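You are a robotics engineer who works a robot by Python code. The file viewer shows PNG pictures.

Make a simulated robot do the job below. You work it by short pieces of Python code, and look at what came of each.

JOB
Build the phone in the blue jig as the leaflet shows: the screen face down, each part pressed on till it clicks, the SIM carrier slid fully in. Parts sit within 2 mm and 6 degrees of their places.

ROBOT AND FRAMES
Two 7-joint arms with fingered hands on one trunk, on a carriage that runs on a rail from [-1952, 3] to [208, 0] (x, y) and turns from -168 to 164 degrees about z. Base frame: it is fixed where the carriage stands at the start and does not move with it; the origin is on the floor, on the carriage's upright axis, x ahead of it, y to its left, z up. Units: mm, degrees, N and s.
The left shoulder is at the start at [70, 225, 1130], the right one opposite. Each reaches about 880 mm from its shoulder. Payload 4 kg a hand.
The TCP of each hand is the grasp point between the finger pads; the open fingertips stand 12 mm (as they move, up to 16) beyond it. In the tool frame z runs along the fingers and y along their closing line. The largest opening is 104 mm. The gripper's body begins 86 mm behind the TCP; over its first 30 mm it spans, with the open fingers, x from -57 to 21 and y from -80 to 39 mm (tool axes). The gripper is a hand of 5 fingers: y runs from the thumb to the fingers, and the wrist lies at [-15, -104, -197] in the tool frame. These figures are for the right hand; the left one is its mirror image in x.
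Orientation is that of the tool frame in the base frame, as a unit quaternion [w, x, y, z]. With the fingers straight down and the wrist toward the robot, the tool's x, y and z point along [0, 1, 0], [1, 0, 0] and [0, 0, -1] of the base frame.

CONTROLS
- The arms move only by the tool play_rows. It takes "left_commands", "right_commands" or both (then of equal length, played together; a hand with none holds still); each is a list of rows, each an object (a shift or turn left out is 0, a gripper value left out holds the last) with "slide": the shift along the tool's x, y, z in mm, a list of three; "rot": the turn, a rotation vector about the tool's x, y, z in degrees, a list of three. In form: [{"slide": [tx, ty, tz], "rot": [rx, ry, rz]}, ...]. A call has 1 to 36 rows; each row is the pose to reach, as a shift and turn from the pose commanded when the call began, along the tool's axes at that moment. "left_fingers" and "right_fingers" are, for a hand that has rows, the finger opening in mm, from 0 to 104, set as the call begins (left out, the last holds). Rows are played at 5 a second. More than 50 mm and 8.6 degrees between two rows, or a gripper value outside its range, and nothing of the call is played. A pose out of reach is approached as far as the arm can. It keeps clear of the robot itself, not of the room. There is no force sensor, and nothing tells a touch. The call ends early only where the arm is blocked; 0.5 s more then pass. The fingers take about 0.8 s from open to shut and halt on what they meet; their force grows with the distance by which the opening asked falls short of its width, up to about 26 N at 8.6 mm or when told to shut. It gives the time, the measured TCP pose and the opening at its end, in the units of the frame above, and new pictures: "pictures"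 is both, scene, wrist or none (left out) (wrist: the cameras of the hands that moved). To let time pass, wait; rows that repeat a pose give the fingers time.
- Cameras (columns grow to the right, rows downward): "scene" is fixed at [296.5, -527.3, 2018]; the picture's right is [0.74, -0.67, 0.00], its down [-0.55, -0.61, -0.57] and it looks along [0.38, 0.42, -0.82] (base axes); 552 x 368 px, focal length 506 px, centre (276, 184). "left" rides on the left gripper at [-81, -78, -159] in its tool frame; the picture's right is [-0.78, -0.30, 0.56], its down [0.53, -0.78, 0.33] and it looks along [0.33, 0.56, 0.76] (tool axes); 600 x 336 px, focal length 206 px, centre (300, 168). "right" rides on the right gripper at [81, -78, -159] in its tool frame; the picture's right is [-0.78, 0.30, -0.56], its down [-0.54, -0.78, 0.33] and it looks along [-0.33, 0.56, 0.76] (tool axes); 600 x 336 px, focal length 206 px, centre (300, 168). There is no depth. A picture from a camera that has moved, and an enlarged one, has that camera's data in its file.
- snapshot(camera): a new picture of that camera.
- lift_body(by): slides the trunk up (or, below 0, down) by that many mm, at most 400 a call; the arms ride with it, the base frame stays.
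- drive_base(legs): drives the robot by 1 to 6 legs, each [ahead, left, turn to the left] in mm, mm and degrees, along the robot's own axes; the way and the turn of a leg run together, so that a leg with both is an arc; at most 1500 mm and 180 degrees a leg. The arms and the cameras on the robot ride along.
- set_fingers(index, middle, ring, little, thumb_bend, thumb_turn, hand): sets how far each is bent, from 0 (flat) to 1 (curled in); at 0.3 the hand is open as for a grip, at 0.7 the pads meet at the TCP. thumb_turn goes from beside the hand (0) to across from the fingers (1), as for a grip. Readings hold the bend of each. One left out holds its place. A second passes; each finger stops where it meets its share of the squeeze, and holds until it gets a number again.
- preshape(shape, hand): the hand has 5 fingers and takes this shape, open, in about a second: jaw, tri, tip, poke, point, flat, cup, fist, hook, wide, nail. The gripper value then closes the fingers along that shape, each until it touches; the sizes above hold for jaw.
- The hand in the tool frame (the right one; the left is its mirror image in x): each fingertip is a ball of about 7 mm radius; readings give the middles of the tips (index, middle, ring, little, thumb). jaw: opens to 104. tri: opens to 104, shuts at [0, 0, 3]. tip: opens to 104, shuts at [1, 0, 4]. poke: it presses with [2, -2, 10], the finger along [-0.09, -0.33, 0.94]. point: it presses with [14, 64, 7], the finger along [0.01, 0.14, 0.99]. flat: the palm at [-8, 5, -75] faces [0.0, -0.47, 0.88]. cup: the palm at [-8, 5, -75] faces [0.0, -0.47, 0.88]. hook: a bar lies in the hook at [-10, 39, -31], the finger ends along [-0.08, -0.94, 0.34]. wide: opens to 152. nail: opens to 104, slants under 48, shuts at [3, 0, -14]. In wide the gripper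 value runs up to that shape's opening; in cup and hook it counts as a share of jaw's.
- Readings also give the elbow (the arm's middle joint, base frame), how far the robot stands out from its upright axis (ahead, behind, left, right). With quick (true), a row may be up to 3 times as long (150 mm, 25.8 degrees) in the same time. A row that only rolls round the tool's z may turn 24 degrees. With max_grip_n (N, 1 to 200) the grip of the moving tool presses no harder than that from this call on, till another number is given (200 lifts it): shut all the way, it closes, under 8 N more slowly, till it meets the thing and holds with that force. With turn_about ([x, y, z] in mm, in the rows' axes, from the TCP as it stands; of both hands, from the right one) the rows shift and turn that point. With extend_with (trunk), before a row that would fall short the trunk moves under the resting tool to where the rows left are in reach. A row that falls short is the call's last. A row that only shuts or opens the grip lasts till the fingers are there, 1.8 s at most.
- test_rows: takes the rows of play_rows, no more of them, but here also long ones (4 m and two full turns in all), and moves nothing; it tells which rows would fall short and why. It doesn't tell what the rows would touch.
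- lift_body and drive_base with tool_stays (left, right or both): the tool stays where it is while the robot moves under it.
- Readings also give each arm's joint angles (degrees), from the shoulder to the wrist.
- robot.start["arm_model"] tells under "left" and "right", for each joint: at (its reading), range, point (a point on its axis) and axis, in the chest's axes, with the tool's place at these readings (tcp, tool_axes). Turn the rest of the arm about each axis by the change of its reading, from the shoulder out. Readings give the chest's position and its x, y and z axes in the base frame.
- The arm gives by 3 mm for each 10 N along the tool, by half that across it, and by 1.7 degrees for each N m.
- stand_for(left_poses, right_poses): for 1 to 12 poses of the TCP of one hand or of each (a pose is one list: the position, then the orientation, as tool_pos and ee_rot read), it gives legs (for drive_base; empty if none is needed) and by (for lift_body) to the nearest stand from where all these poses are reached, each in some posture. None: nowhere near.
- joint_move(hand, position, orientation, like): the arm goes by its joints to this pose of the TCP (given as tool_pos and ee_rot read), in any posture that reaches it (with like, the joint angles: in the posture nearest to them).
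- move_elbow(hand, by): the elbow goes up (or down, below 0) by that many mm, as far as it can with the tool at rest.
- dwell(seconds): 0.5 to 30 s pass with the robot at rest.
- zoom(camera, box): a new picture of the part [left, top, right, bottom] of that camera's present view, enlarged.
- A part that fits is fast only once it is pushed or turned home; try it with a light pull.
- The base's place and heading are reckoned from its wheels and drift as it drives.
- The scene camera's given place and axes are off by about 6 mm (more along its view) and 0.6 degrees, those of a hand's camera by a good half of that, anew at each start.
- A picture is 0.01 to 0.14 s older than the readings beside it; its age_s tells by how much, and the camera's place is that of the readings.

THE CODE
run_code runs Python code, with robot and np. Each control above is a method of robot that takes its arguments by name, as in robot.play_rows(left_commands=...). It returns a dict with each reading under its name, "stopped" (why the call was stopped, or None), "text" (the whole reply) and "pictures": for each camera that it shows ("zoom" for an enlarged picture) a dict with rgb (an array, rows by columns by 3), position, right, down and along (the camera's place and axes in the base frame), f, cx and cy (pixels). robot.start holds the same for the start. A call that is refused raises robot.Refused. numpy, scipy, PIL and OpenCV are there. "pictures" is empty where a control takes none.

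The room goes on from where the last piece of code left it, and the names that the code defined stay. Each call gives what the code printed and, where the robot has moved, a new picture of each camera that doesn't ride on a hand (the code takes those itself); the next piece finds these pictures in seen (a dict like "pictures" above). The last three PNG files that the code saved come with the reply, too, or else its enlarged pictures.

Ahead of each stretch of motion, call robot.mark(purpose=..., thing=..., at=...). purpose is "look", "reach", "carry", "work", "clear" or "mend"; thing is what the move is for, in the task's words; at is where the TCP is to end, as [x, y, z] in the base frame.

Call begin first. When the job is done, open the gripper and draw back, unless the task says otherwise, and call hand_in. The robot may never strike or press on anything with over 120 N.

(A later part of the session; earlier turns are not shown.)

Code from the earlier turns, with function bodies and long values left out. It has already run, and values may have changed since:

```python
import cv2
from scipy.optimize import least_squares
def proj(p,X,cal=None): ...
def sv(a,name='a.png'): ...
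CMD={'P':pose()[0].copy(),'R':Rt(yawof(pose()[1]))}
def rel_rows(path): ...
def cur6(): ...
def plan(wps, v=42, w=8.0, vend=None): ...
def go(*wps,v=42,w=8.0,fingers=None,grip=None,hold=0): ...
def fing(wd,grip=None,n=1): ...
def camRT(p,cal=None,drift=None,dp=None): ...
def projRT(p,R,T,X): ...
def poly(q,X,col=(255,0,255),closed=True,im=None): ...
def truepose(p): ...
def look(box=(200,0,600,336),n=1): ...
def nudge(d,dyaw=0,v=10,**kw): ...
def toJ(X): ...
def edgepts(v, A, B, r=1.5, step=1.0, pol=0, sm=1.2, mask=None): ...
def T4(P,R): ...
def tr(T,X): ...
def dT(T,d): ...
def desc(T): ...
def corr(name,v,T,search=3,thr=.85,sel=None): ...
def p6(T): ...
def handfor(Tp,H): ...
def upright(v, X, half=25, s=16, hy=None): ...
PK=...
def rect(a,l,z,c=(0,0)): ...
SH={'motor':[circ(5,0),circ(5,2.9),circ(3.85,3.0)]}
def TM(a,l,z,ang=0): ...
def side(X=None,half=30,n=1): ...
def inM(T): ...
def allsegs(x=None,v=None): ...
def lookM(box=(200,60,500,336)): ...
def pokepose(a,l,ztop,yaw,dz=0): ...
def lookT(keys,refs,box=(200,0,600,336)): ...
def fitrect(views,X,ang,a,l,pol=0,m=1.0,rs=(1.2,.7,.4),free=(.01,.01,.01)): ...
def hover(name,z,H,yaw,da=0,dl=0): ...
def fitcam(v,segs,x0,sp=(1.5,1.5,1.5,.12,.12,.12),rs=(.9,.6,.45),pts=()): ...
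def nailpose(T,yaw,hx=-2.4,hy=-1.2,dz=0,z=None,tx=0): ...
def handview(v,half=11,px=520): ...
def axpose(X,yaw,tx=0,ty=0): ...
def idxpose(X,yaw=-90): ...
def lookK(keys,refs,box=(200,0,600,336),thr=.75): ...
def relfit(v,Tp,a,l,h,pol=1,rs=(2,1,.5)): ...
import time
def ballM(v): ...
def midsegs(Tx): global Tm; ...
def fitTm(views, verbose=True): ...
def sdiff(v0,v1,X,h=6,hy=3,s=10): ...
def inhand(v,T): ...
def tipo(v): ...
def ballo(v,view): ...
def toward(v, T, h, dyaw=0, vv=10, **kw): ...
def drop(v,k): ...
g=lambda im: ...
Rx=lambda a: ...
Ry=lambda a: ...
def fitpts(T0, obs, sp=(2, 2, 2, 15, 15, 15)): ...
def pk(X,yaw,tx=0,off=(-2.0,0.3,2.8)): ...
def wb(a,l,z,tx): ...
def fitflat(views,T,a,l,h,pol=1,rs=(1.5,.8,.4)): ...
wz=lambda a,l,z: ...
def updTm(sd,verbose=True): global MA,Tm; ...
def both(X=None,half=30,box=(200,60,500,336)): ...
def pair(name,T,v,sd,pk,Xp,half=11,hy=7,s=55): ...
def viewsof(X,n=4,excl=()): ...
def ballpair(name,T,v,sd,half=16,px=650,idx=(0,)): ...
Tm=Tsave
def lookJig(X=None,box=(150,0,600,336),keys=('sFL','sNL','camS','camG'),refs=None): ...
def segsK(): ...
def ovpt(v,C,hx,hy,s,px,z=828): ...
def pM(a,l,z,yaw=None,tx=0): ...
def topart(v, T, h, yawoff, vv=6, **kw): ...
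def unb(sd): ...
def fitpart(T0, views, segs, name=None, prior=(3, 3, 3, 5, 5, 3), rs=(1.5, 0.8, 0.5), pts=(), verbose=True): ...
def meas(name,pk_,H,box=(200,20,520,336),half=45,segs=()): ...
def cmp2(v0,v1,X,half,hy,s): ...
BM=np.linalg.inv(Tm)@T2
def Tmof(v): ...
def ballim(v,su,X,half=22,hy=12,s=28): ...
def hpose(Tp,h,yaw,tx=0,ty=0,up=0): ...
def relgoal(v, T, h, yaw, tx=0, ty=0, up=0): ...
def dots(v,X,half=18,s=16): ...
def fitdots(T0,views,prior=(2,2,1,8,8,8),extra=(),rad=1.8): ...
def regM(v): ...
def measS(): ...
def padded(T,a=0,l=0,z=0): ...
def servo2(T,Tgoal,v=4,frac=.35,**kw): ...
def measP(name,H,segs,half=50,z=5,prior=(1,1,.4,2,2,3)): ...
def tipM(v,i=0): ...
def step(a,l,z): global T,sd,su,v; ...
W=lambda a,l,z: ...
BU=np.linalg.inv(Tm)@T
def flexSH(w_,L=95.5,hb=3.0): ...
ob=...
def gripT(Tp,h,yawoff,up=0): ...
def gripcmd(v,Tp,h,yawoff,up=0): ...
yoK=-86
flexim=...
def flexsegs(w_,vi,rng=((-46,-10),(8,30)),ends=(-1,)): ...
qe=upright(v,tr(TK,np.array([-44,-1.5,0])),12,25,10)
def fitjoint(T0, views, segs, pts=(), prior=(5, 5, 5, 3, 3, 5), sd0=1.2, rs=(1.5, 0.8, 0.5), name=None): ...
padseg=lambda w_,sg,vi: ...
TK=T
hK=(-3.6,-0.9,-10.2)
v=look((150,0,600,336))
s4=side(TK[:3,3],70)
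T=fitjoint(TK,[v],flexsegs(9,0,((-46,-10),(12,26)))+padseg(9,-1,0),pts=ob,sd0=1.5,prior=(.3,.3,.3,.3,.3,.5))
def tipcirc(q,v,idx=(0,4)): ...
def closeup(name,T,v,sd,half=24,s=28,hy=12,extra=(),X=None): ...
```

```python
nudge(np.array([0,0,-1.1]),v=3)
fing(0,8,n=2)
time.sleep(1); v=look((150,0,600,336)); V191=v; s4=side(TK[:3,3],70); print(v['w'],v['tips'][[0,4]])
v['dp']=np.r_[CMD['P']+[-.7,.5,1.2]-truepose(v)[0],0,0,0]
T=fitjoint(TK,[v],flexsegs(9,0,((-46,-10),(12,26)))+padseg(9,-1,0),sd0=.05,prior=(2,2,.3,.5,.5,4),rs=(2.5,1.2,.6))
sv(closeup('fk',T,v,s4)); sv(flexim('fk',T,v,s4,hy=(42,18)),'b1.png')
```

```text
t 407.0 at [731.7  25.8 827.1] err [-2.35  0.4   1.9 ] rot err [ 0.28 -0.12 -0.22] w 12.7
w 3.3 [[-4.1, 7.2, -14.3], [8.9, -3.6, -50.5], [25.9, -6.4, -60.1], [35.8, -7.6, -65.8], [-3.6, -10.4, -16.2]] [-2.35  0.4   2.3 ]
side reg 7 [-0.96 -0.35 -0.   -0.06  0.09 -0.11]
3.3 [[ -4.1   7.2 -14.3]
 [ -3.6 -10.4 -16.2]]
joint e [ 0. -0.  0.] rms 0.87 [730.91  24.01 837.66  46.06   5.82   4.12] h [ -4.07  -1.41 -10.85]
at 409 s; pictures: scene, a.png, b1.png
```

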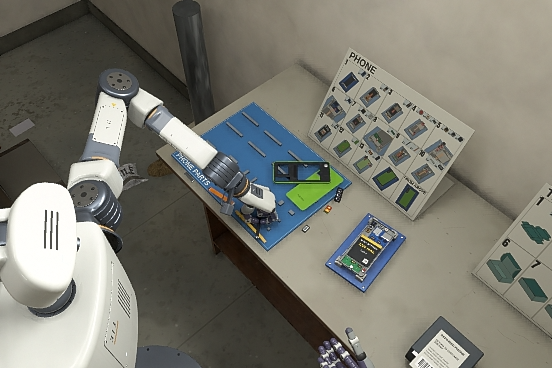

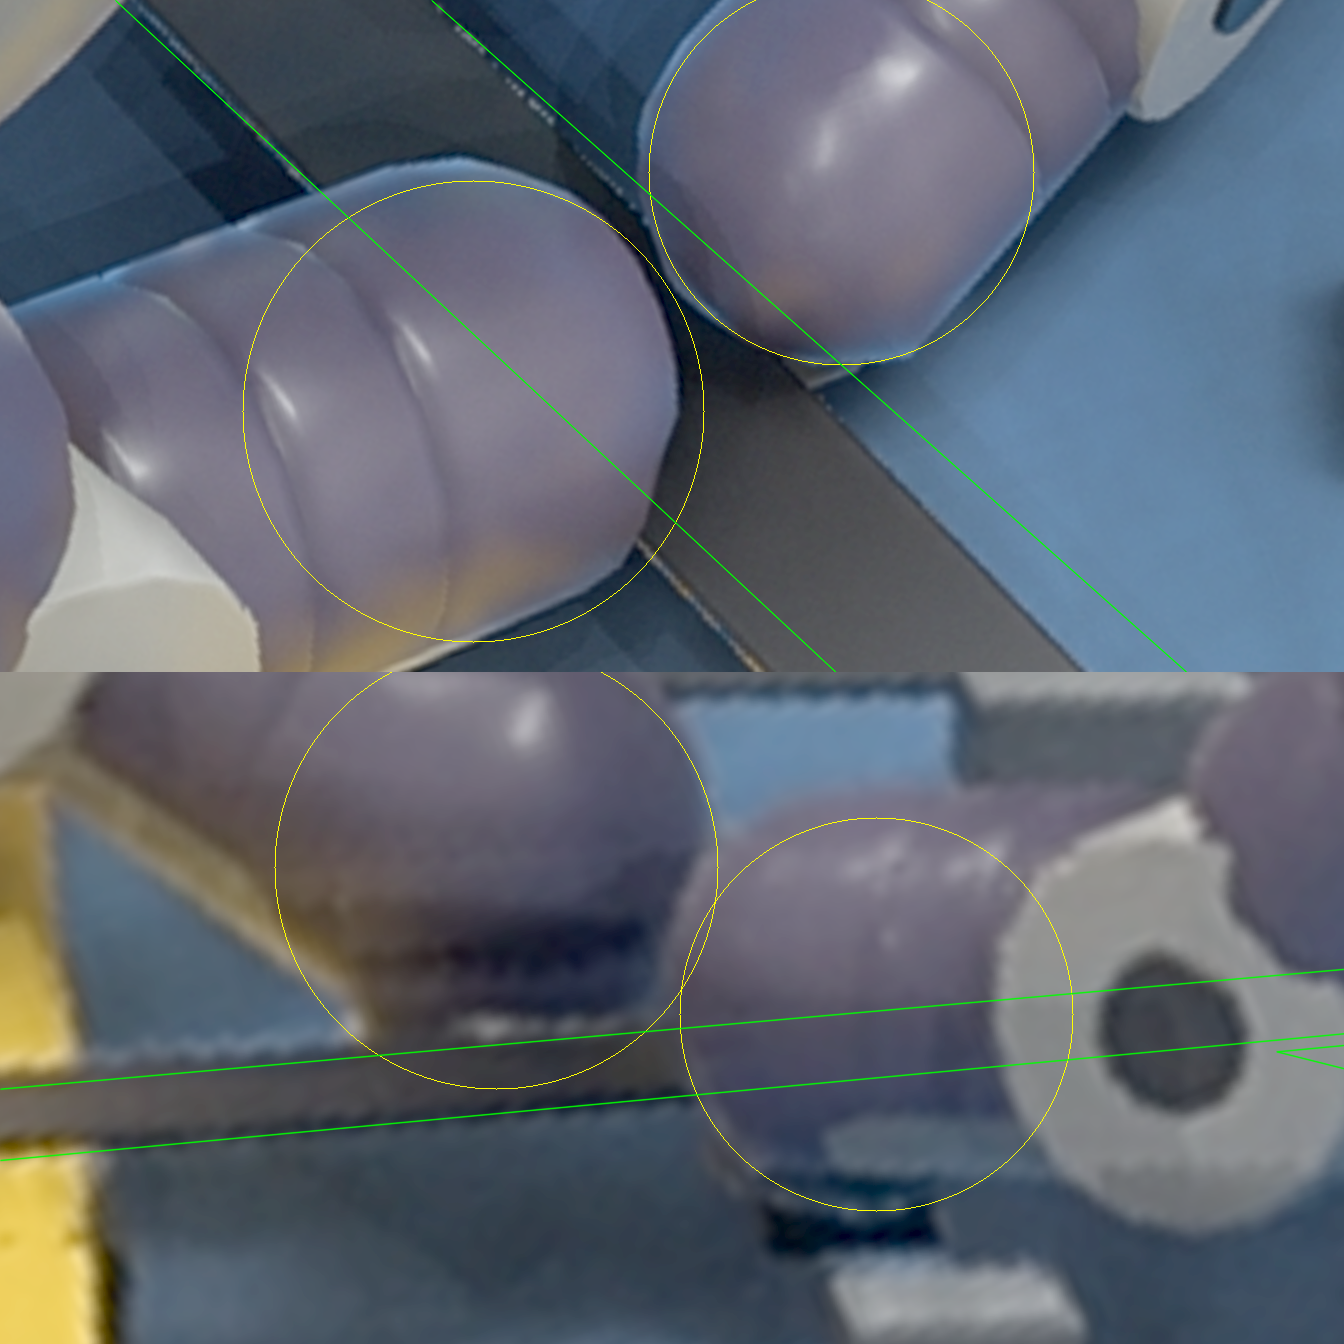

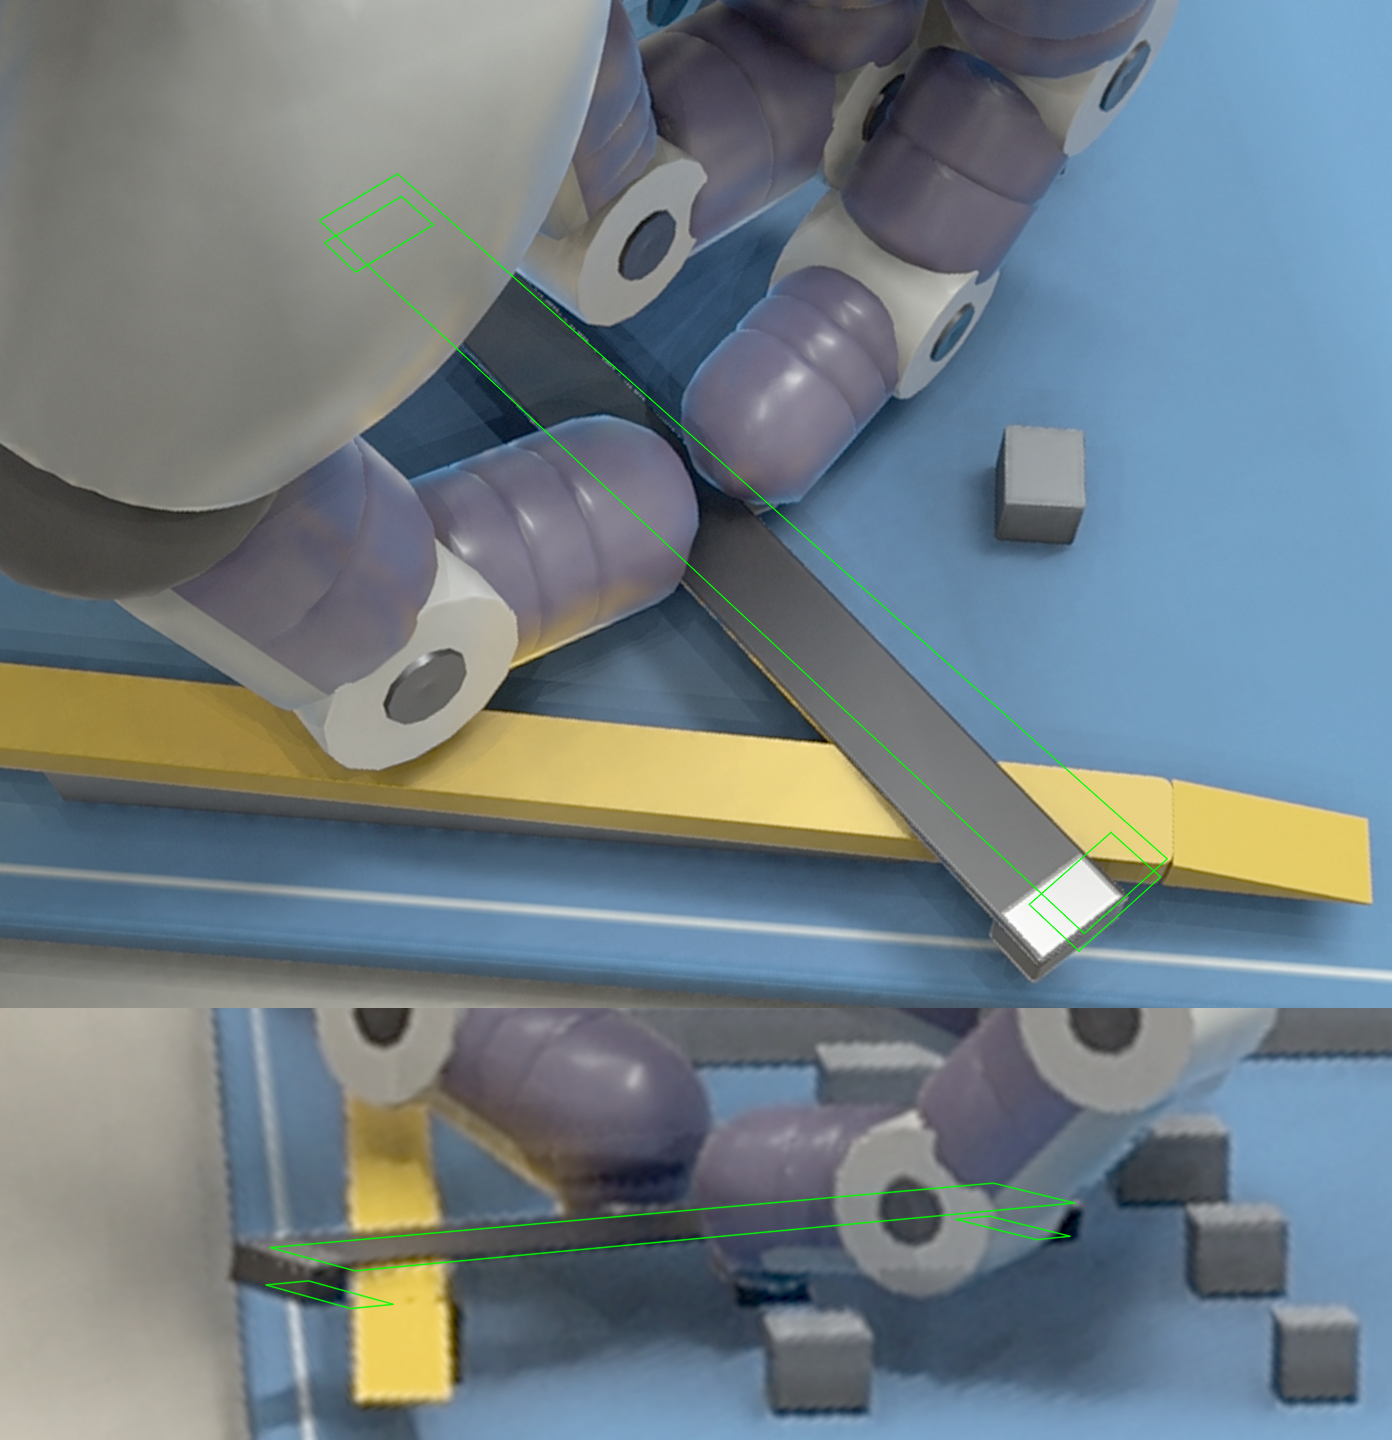

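```python
nudge(np.array([0,0,-2.2]),v=1.5)
time.sleep(1); v=look((150,0,600,336)); V192=v; s4=side(TK[:3,3],70); print(v['w'],v['tips'][[0,4]])
v['dp']=np.r_[CMD['P']+[-1.2,.5,2.2]-truepose(v)[0],0,0,0]
T=fitjoint(dT(T,[-.5,.5,0,0,0,-5.5]),[v],flexsegs(9,0,((-46,-10),(12,22)))+padseg(9,-1,0),sd0=.05,prior=(2,2,.3,.5,.5,4),rs=(1.5,1,.6))
sv(closeup('fk',T,v,s4)); sv(flexim('fk',T,v,s4,hy=(42,18)),'b1.png')
```

```text
t 409.2 at [732.2  26.  827.4] err [-1.85  0.6   4.4 ] rot err [ 0.27 -0.12 -0.32] w 3.3
side reg 7 [-1.17 -0.31  0.06 -0.06  0.08 -0.11]
3.3 [[ -4.1   7.2 -14.3]
 [ -3.2 -10.5 -16. ]]
joint e [ 0. -0. -0.] rms 0.44 [728.95  25.05 837.72  41.67   5.68   3.89] h [ -4.37  -3.28 -11.96]
at 410 s; pictures: scene, a.png, b1.png
```

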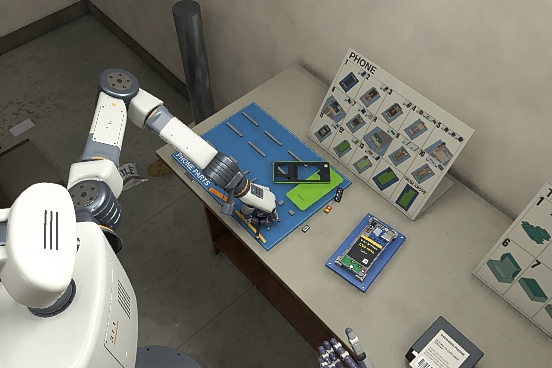

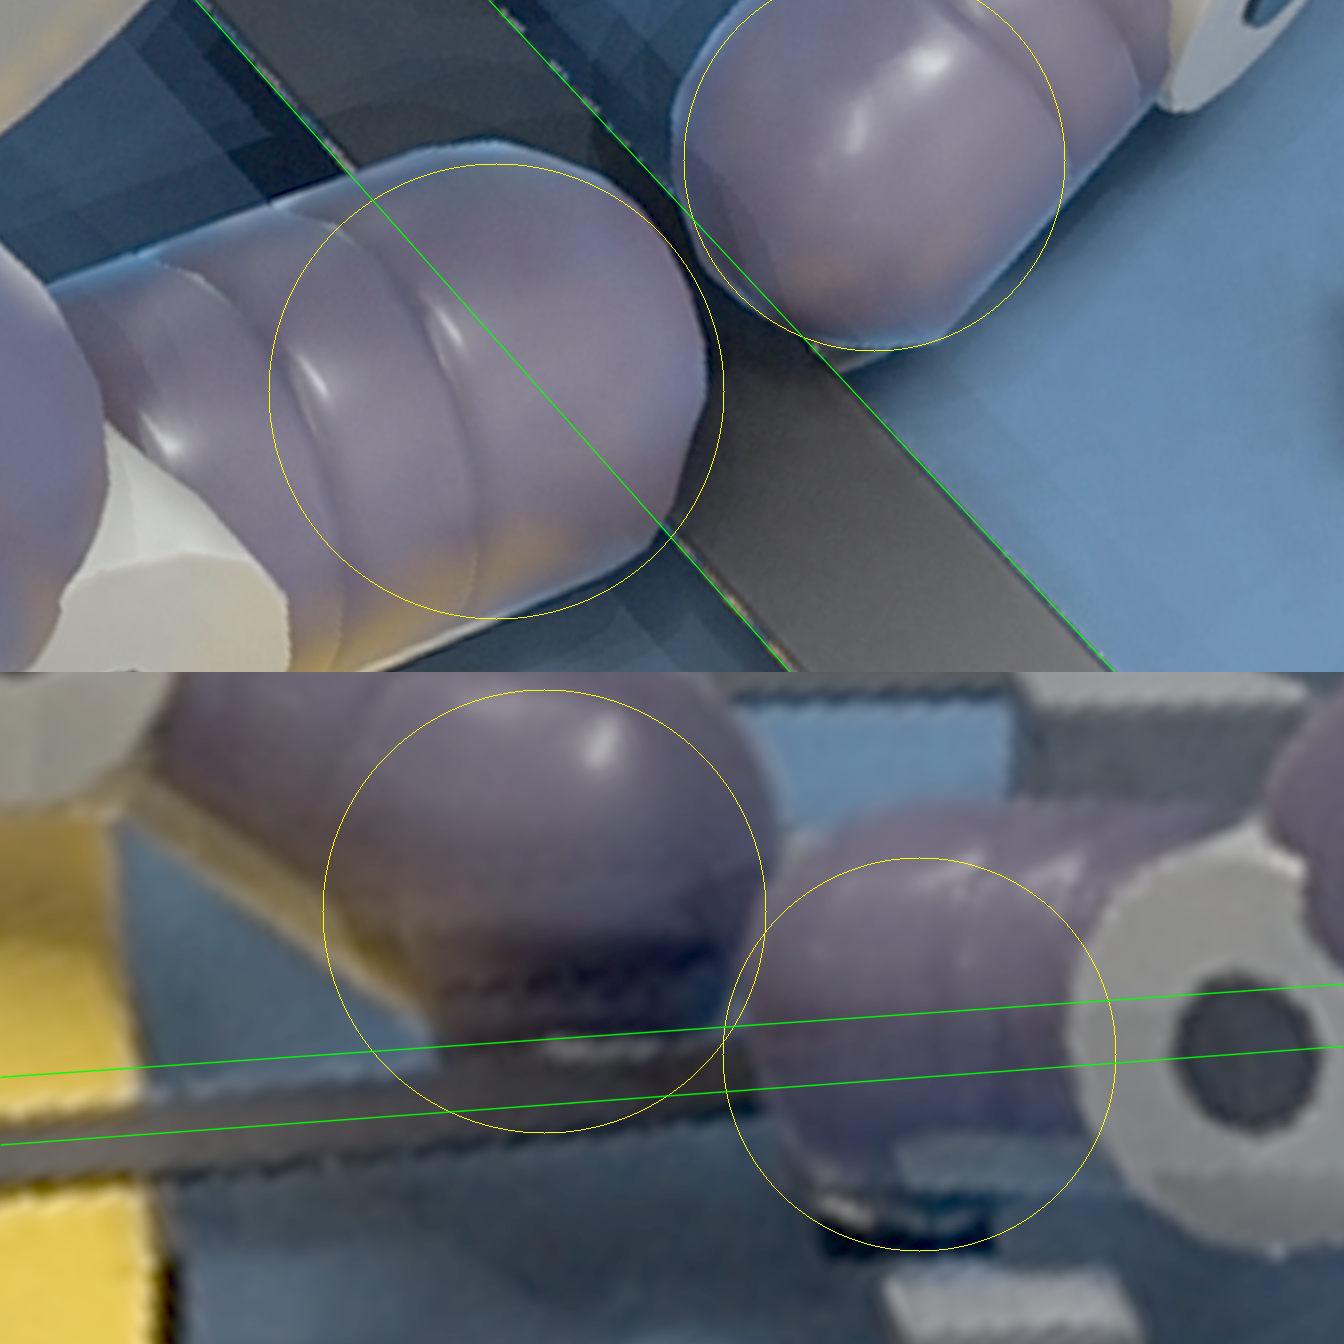

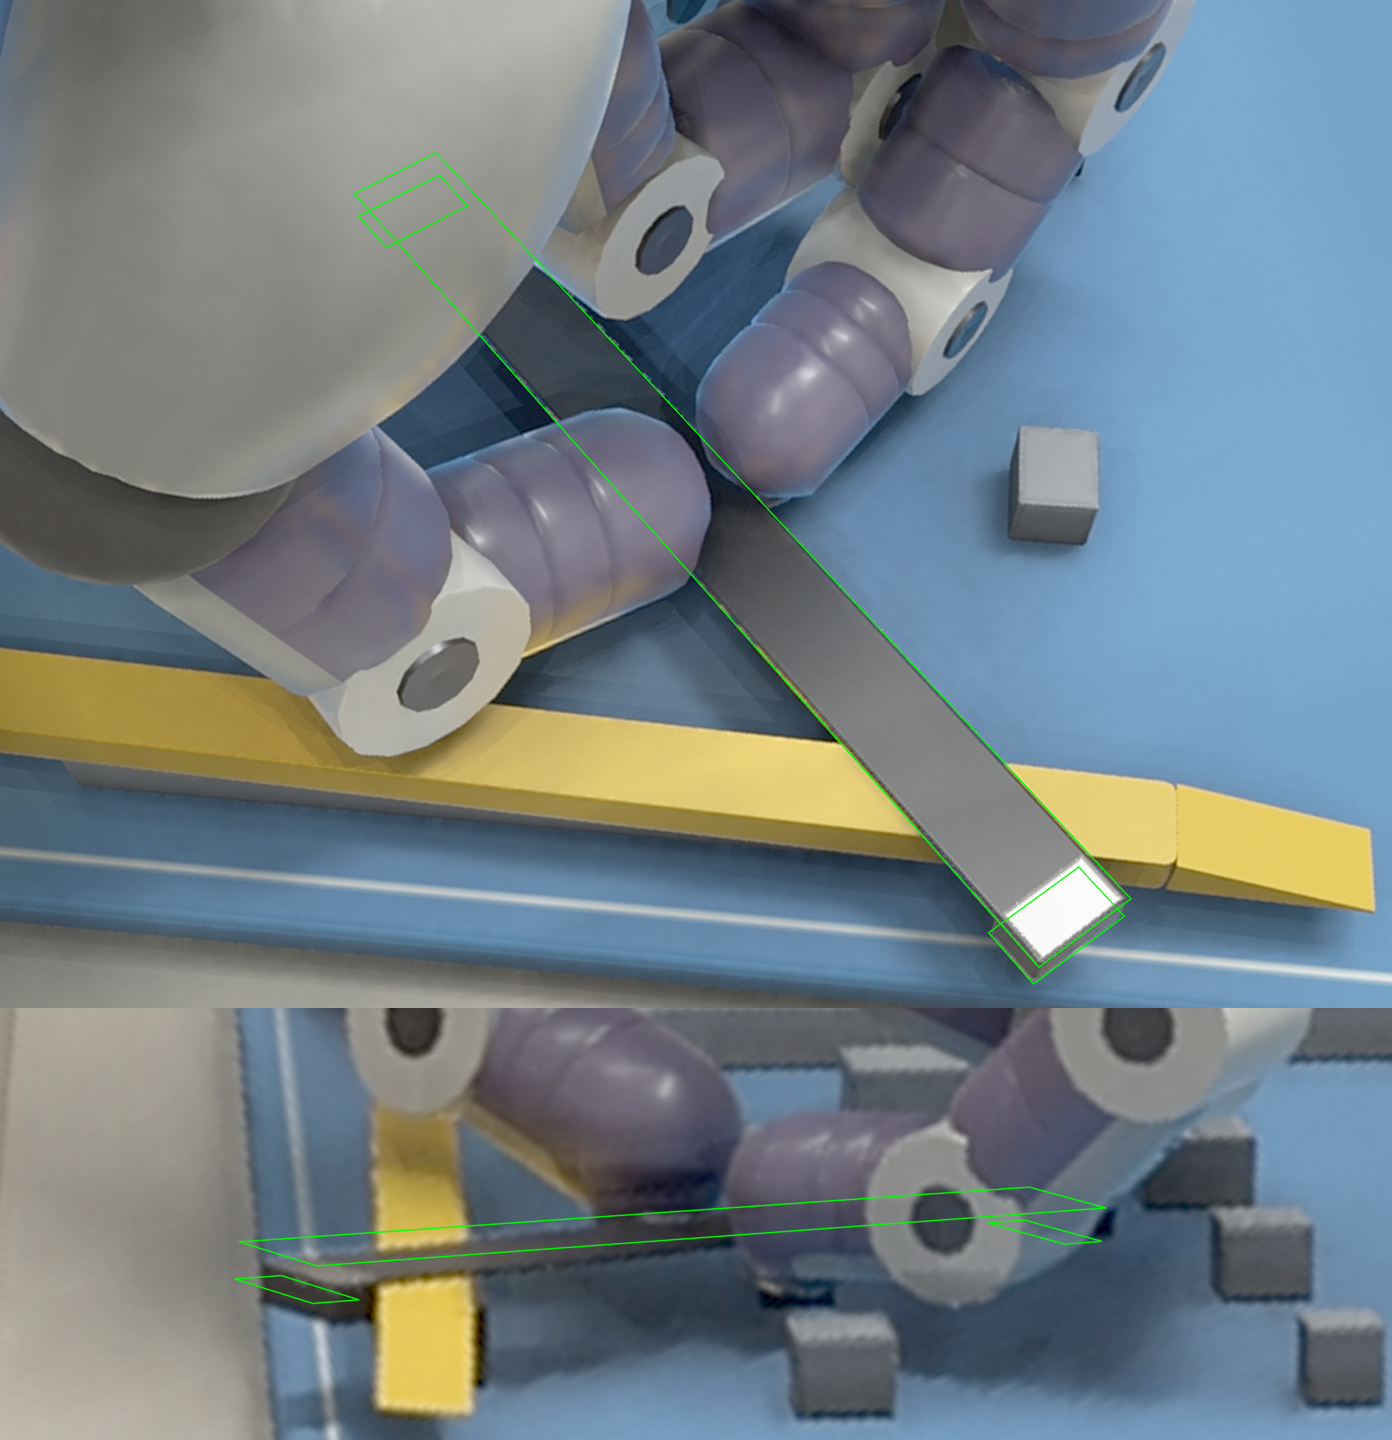

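```python
robot.mark(purpose='carry',thing='black flex cable',at=[float(x) for x in TM(-14,-14.8,0)[:3,3]])
Rh=T4(*truepose(v)); H0=inhand(v,T); H0[:3,3]=[-3.4,-1.8,-9.6]
nudge(np.array([0,0,17.]),v=5)
time.sleep(1); v=look((150,0,600,336)); V193=v; s4=side(TK[:3,3]+[0,0,10],70); print(v['w'],v['tips'][[0,4]])
T=T4(*truepose(v))@H0
sv(flexim('fk',T,v,s4,hy=(42,18)),'b1.png')
```

```text
t 411.1 at [731.6  25.8 841.1] err [-2.45  0.4   1.1 ] rot err [ 0.27 -0.12 -0.32] w 2.0
side reg 7 [-0.85 -0.37  0.02 -0.06  0.1  -0.11]
2.0 [[ -4.4   7.2 -13.1]
 [ -1.7 -10.3 -14.8]]
at 411 s; pictures: scene, b1.png
```

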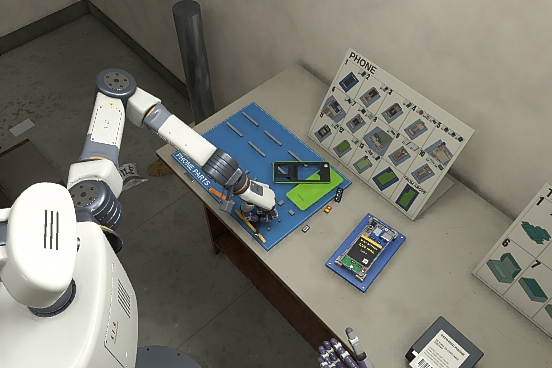

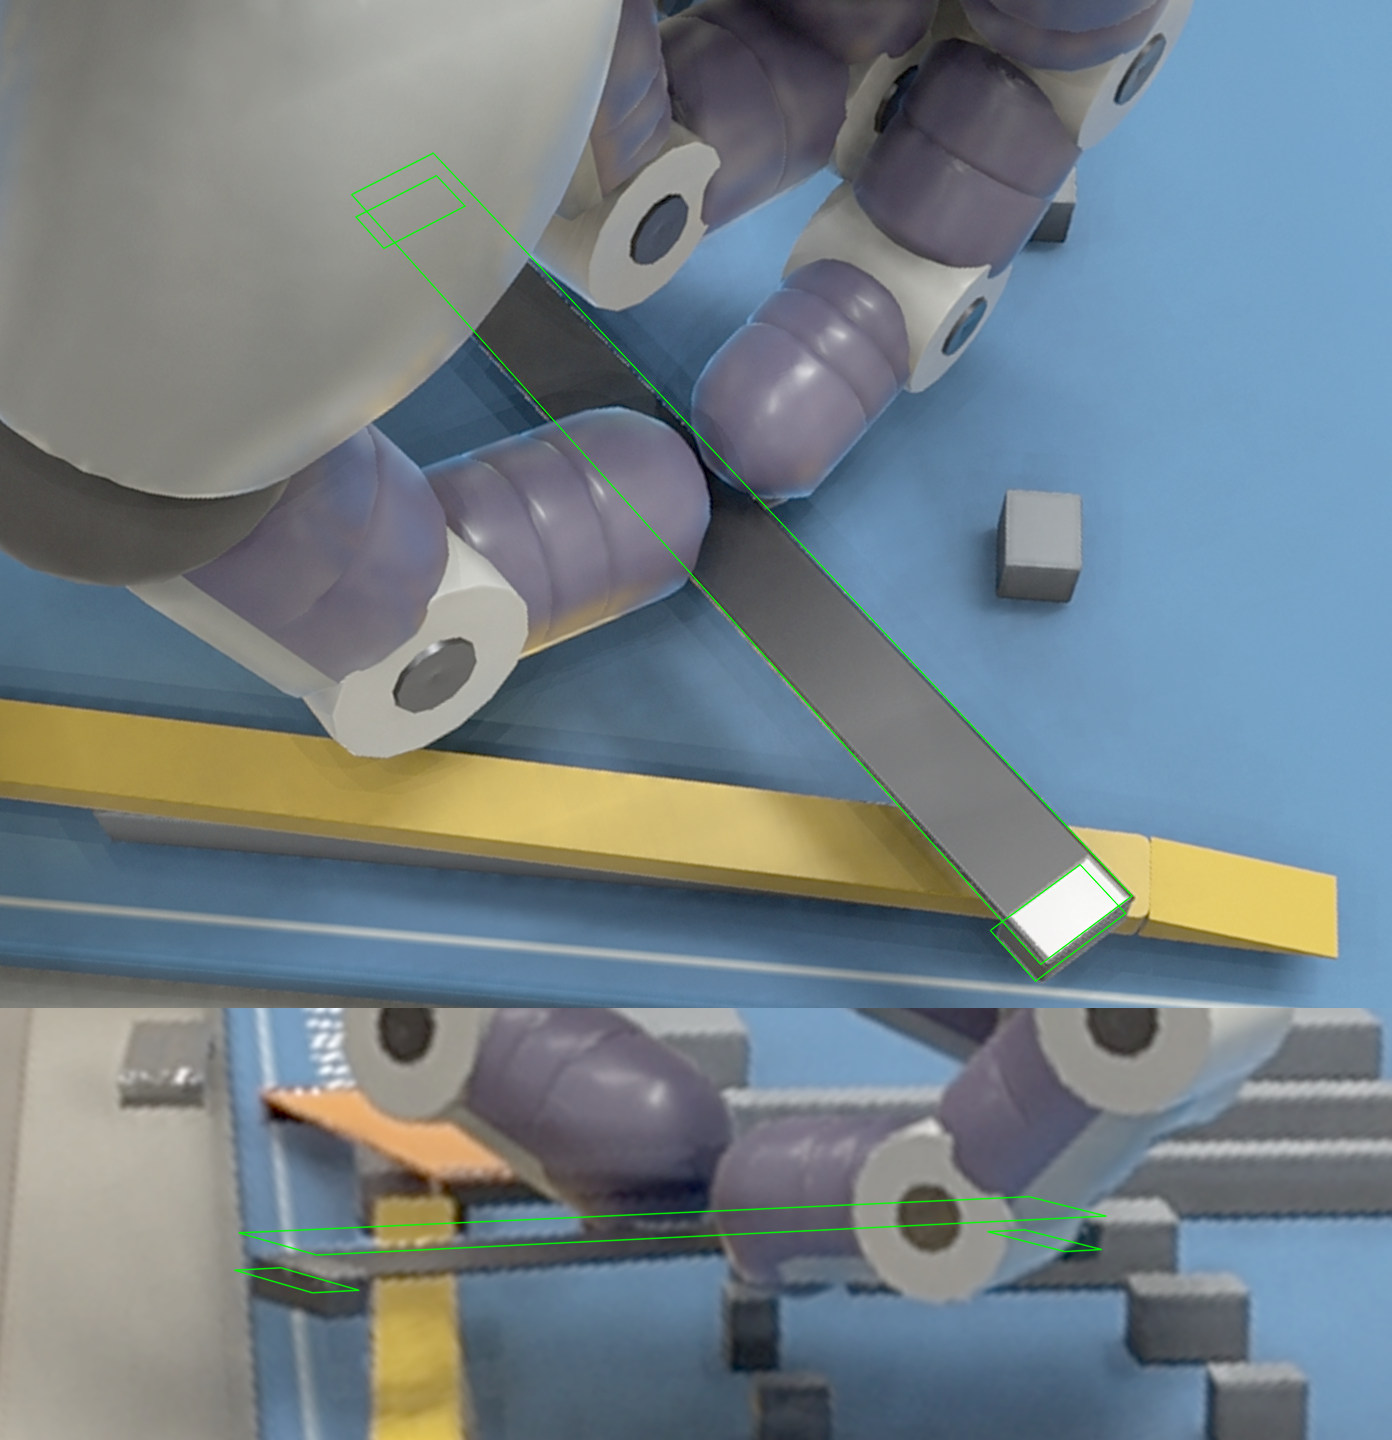

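```python
def between(pa,pb): 
    c=(pa+pb)/2; return c[0],c[1],np.degrees(np.arctan2(pa[1]-pb[1],pa[0]-pb[0]))
SK={'fk':(tr(BM,np.array([-15.5,-5.5,0])),tr(BU,np.array([7.5,-19,0]))),'fo':(tr(BM,np.array([-15.5,13.5,0])),tr(BU,np.array([7.5,0,0])))}
FT={k:between(*SK[k]) for k in SK}; print(SK,FT)
for k in FT: PK[k]=FT[k][:2]
H=H0@T4([0,0,0],Ry(-1.0)); H[:3,3]=[-3.0,-1.5,-8.8]
goal=handfor(TM(*PK['fk'],14,FT['fk'][2]),H); goal[:3]+=[1.0,-1.2,0]; print(goal)
wps=[[745,0,858,-45,3,-4],[835,-170,868,-68,goal[4],goal[5]],list(goal)]
t_=robot.test_rows(left_commands=rel_rows(plan(wps,24,6)))['text']; print(t_)
def sockets(name): 
    w_=9.7 if name=='fk' else 12.7
    return [tr(Tm,rect(5.7,w_,p[2]+1.1,p[:2])) for p in SK[name]]
if t_.startswith('every'):
    go(*wps,v=24,w=6)
    v,sd=both(TM(*PK['fk'],8)[:3,3],65,box=(150,0,600,336)); su=unb(sd); V194=v; print(v['w'])
    T=T4(*truepose(v))@H
    sv(flexim('fk',T,v,su,hy=(42,18),extra=sockets('fk')),'b1.png')
```

```text
{'fk': (array([ 31.31, -15.07,   1.1 ]), array([-59.17, -14.48,   0.82])), 'fo': (array([31.2 ,  3.93,  1.2 ]), array([-59.1 ,   4.52,   0.89]))} {'fk': (np.float64(-13.929640599664976), np.float64(-14.77530112430196), np.float64(-0.368399156002121)), 'fo': (np.float64(-13.950492015299453), np.float64(4.224277622544097), np.float64(-0.369344338158887))}
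[ 878.76 -245.47  854.56  -74.98   -0.15   -1.3 ]
every row is in reach
left fingertips at the last pose, as now bent (base frame): [[876.0, -253.0, 868.0], [887.0, -239.0, 908.0], [902.0, -232.0, 916.0], [914.0, -228.0, 921.0], [874.0, -236.0, 869.0]]
t 414.6 at [ 877.2 -244.8  855.4] err [-1.56  0.67  0.84] rot err [-0.15  0.08  0.04] w 1.9
side reg 7 [-0.71 -0.1  -0.07 -0.07  0.11 -0.1 ]
phone shift [ 0.11  0.06 -0.06] n 6 rms 0.04
regM pts 17 inl 129 dp [ 0.42  1.46  0.12 -0.21  0.1  -0.18] true [ 877.62 -243.34  855.52] -cmd [-1.14  2.13  0.97]
1.9
at 415 s; pictures: scene, b1.png
```

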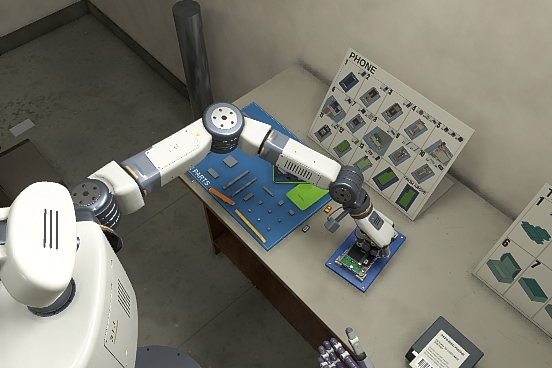

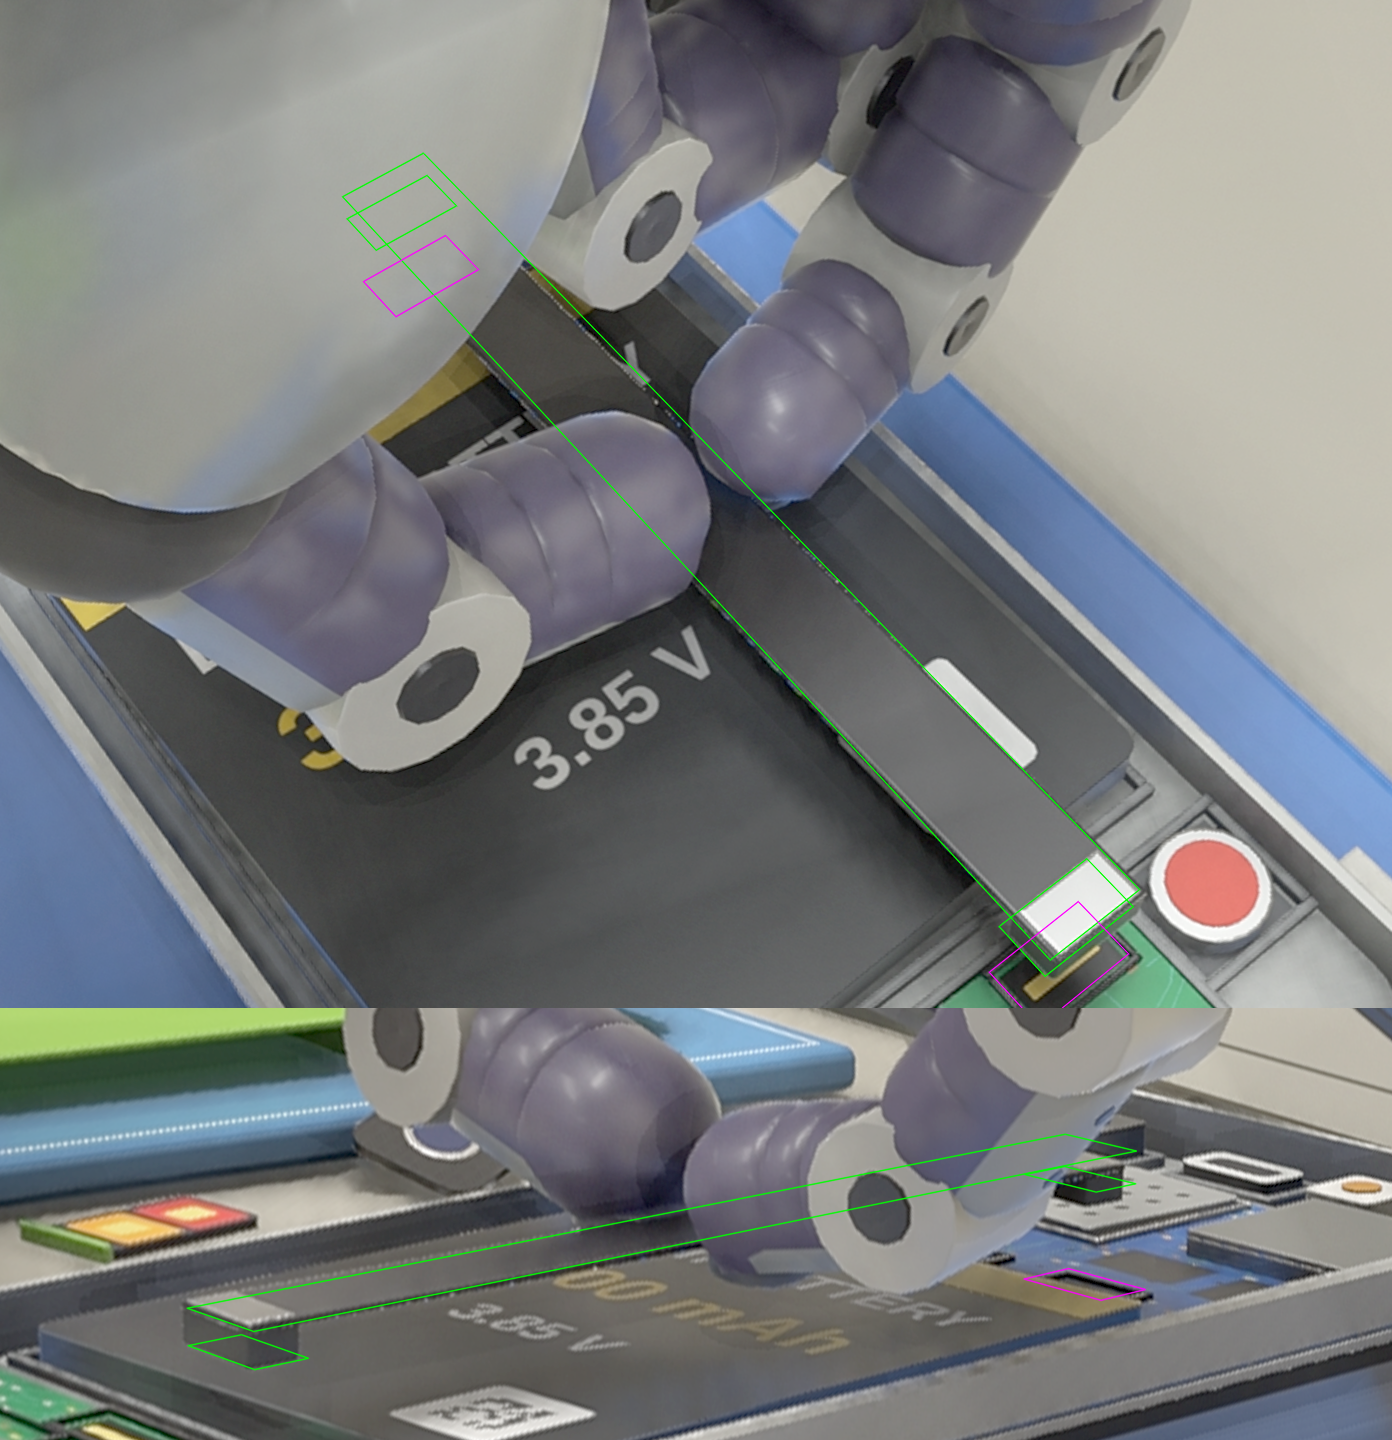

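```python
def endviews(T,v,su,s=36):
    Qs=[upright(v,tr(T,np.array([-45,0,-1.])),9,s,7),upright(su,tr(T,np.array([-45,0,-1.])),9,s,7),upright(su,tr(T,np.array([45,0,-2.])),9,s,7),upright(v,tr(T,np.array([18,0,0.])),9,s,7)]
    return Qs
def endim(name,T,Qs,extra=(),draw=True):
    out=[]
    for q0 in Qs:
        q=dict(q0); q['rgb']=g(q0['rgb']).copy()
        if draw:
            for o in SH[name]: poly(q,tr(T,o),(0,255,0))
            for o in extra: poly(q,o,(255,0,255))
        out.append(q['rgb'])
    return np.vstack([np.hstack(out[:2]),np.hstack(out[2:])])
Qs=endviews(T,v,su); sv(endim('fk',T,Qs,draw=False))
```

```text
at 415 s; pictures: a.png
```

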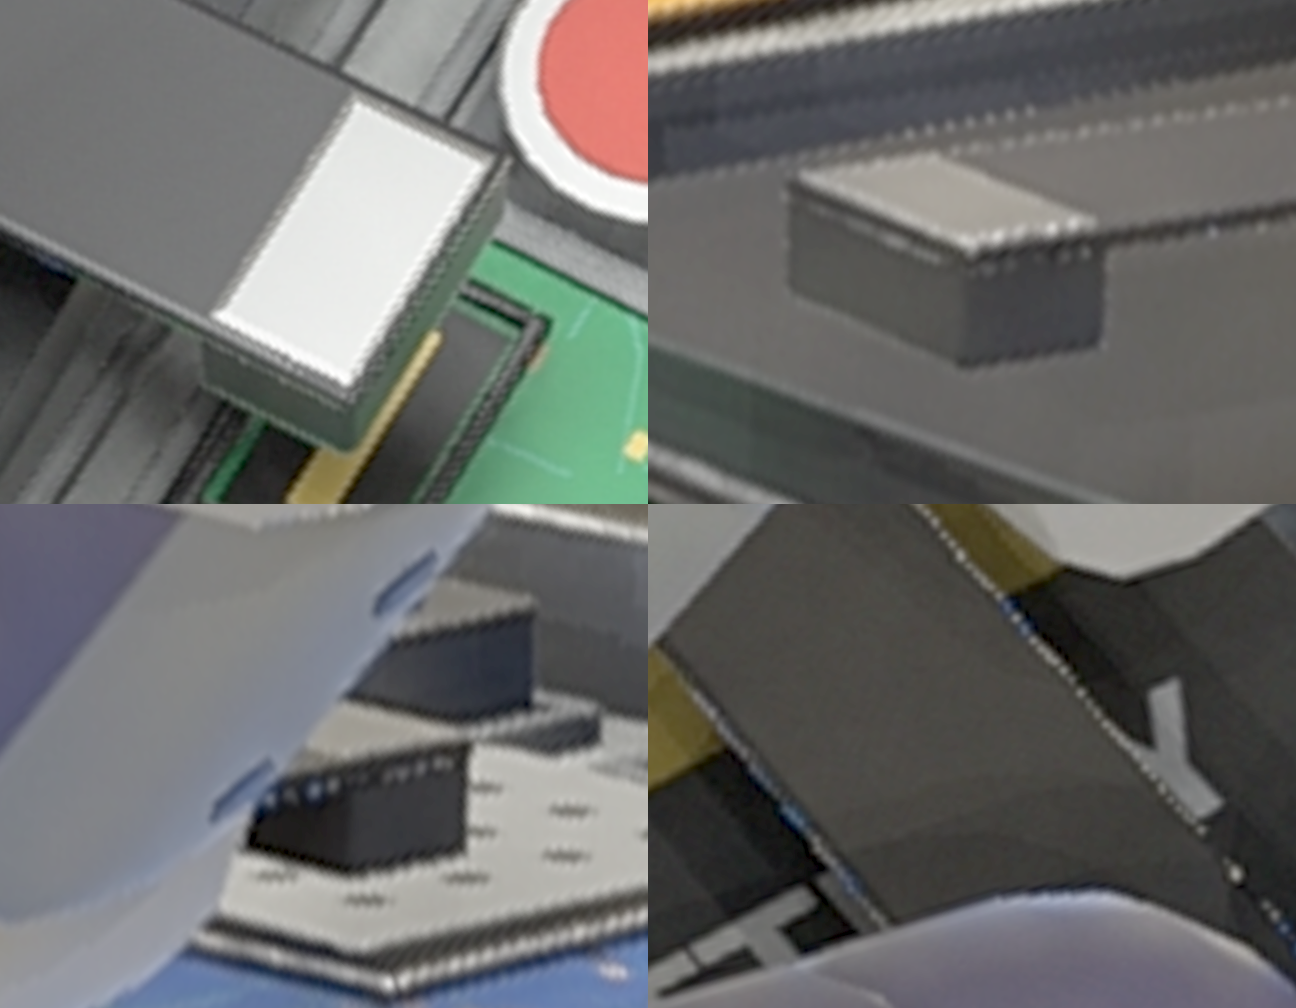

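```python
pts0=[(0,(-1,0,-4.5,0),(508,157)),(0,(-1,0,4.5,0),(353,397)),(0,(-1,0,4.5,1),(349,452)),(0,(-1,5,4.5,1),(203,388)),
(1,(-1,0,4.5,0),(788-648,180)),(1,(-1,0,4.5,1),(790-648,290)),(1,(-1,0,-4.5,0),(965-648,255)),(1,(-1,0,-4.5,1),(963-648,366)),(1,(-1,5,-4.5,1),(1102-648,343)),
(2,(1,0,-4.5,0),(468,742-504)),(2,(1,0,-4.5,1),(467,852-504)),(2,(1,5,-4.5,1),(355,873-504))]
lines0=[(3,-4.5,(920-648,0)),(3,-4.5,(1296-648,930-504)),(3,4.5,(662-648,648-504)),(3,4.5,(892-648,922-504))]
def f(x):
    T_=dT(T,x[:6]); L,hb=x[6:]; o=[]
    for i,(sg,inn,l,b),u in pts0: o+=list((proj(Qs[i],tr(T_,np.array([sg*(L/2-inn),l,-hb*b])))-u)/36/.1)
    for i,l,u in lines0:
        A,B=proj(Qs[i],tr(T_,np.array([[0,l,0],[30,l,0.]]))); d=(B-A)/np.linalg.norm(B-A); o.append((d[0]*(u[1]-A[1])-d[1]*(u[0]-A[0]))/36/.12)
    return np.r_[o,(L-95.5)/.5]
s=least_squares(f,np.r_[np.zeros(6),95.5,3]); print(s.x[6:],s.fun.round(1)); T=dT(T,s.x[:6]); print(inM(T)); H=inhand(v,T); print(H[:3,3])
FL,FH=s.x[6:]; SH['fk']=flexSH(9,FL,FH); SH['fo']=flexSH(12,FL,FH)
sv(endim('fk',T,Qs,extra=sockets('fk')))
```

```text
[95.29  3.17] [ 1.  -1.5 -0.3  2.5  1.1  1.2 -1.9 -3.  -1.4 -0.1 -2.7 -0.2  0.5  0.2  0.1  0.3  2.9 -0.1  1.8 -0.8  1.1 -0.4 -2.7  1.3 -0.1  1.3 -0.8  0.3 -0.4]
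[-14.6  -13.56  14.68  -0.09   1.21   0.92]
[-3.71 -1.77 -8.49]
at 415 s; pictures: a.png
```

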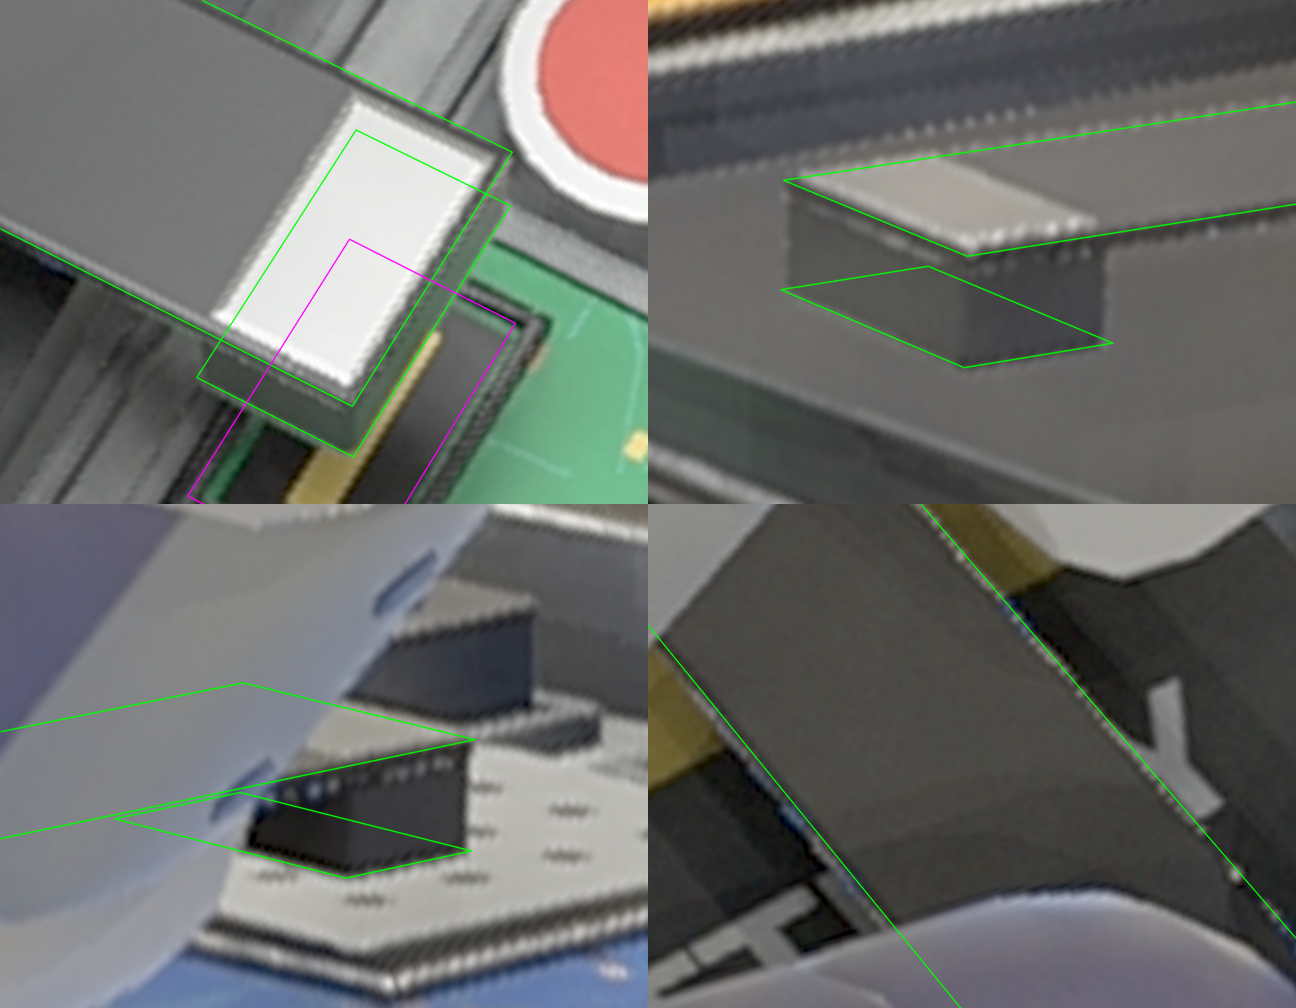

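```python
MOFF=np.array([-0.9,1.35,0.2])
def servo3(v,T,Tgoal,k=.7,frac=.4,vv=4,**kw):
    # as servo2, but expects the arm's offset to settle toward its usual value
    D=Tgoal@np.linalg.inv(T); Tn=D@T4(*truepose(v)); off=truepose(v)[0]-CMD['P']; off=off+k*(MOFF-off)
    dR=CMD['R']@truepose(v)[1].T; g_=p6(T4(Tn[:3,3]-off,dR@Tn[:3,:3])); c=cur6(); m=g_.copy(); m[2]=c[2]+(g_[2]-c[2])*frac
    return go(list(m),list(g_),v=vv,**kw) if abs(g_[2]-c[2])>2.5 else go(list(g_),v=vv,**kw)
servo3(v,T,TM(*PK['fk'],7.8,FT['fk'][2]),grip=3.5)
def flexlook(name,H=None,T=None):
    v,sd=both(TM(*PK[name],8)[:3,3],65,box=(200,0,520,336)); su=unb(sd)
    if H is not None: T=T4(*truepose(v))@H
    return v,sd,su,T
def flexfit(name,T,v,su,rng=((-46,-10),(10,22)),prior=(1.5,1.5,.15,.3,.15,3),rs=(1.5,.8,.4)):
    w_=9 if name=='fk' else 12; L2=FL/2
    sg=flexsegs(w_,0,rng)+[((-L2+4.5,-w_/2+1,.1),(-L2+4.5,w_/2-1,.1),0,0)]
    T=fitpart(T,[v],sg,None,prior=prior,rs=rs,verbose=False); m=inM(T); e=[tr(np.linalg.inv(Tm)@T,np.array([s_*(L2-2.5),0,0])) for s_ in(1,-1)]
    print(name,m,'end errors far',e[0][:2]-SK[name][0][:2],'near',e[1][:2]-SK[name][1][:2],'z',round(e[0][2],2),round(e[1][2],2)); return T
v,sd,su,T=flexlook('fk',H); V195=v; print(inM(T),v['w'])
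T=flexfit('fk',T,v,su)
sv(endim('fk',T,endviews(T,v,su),extra=sockets('fk')))
```

```text
t 415.7 at [ 879.5 -244.4  848.1] err [-0.11  1.77 -0.22] rot err [0.04 0.31 0.2 ] w 1.9
side reg 7 [-0.69 -0.33 -0.1  -0.05  0.11 -0.09]
phone shift [0.75 0.46 0.27] n 6 rms 0.05
regM pts 18 inl 158 dp [-0.22  0.04  0.13 -0.06 -0.11 -0.11] true [ 879.28 -244.36  848.23] -cmd [-0.33  1.81 -0.09]
[-14.   -15.03   7.29  -0.48  -0.04   0.34] 1.9
fk [-13.76 -14.95   7.28  -1.14  -0.05   0.36] end errors far [ 0.06 -0.78] near [0.27 0.43] z 7.32 7.25
at 416 s; pictures: scene, a.png
```

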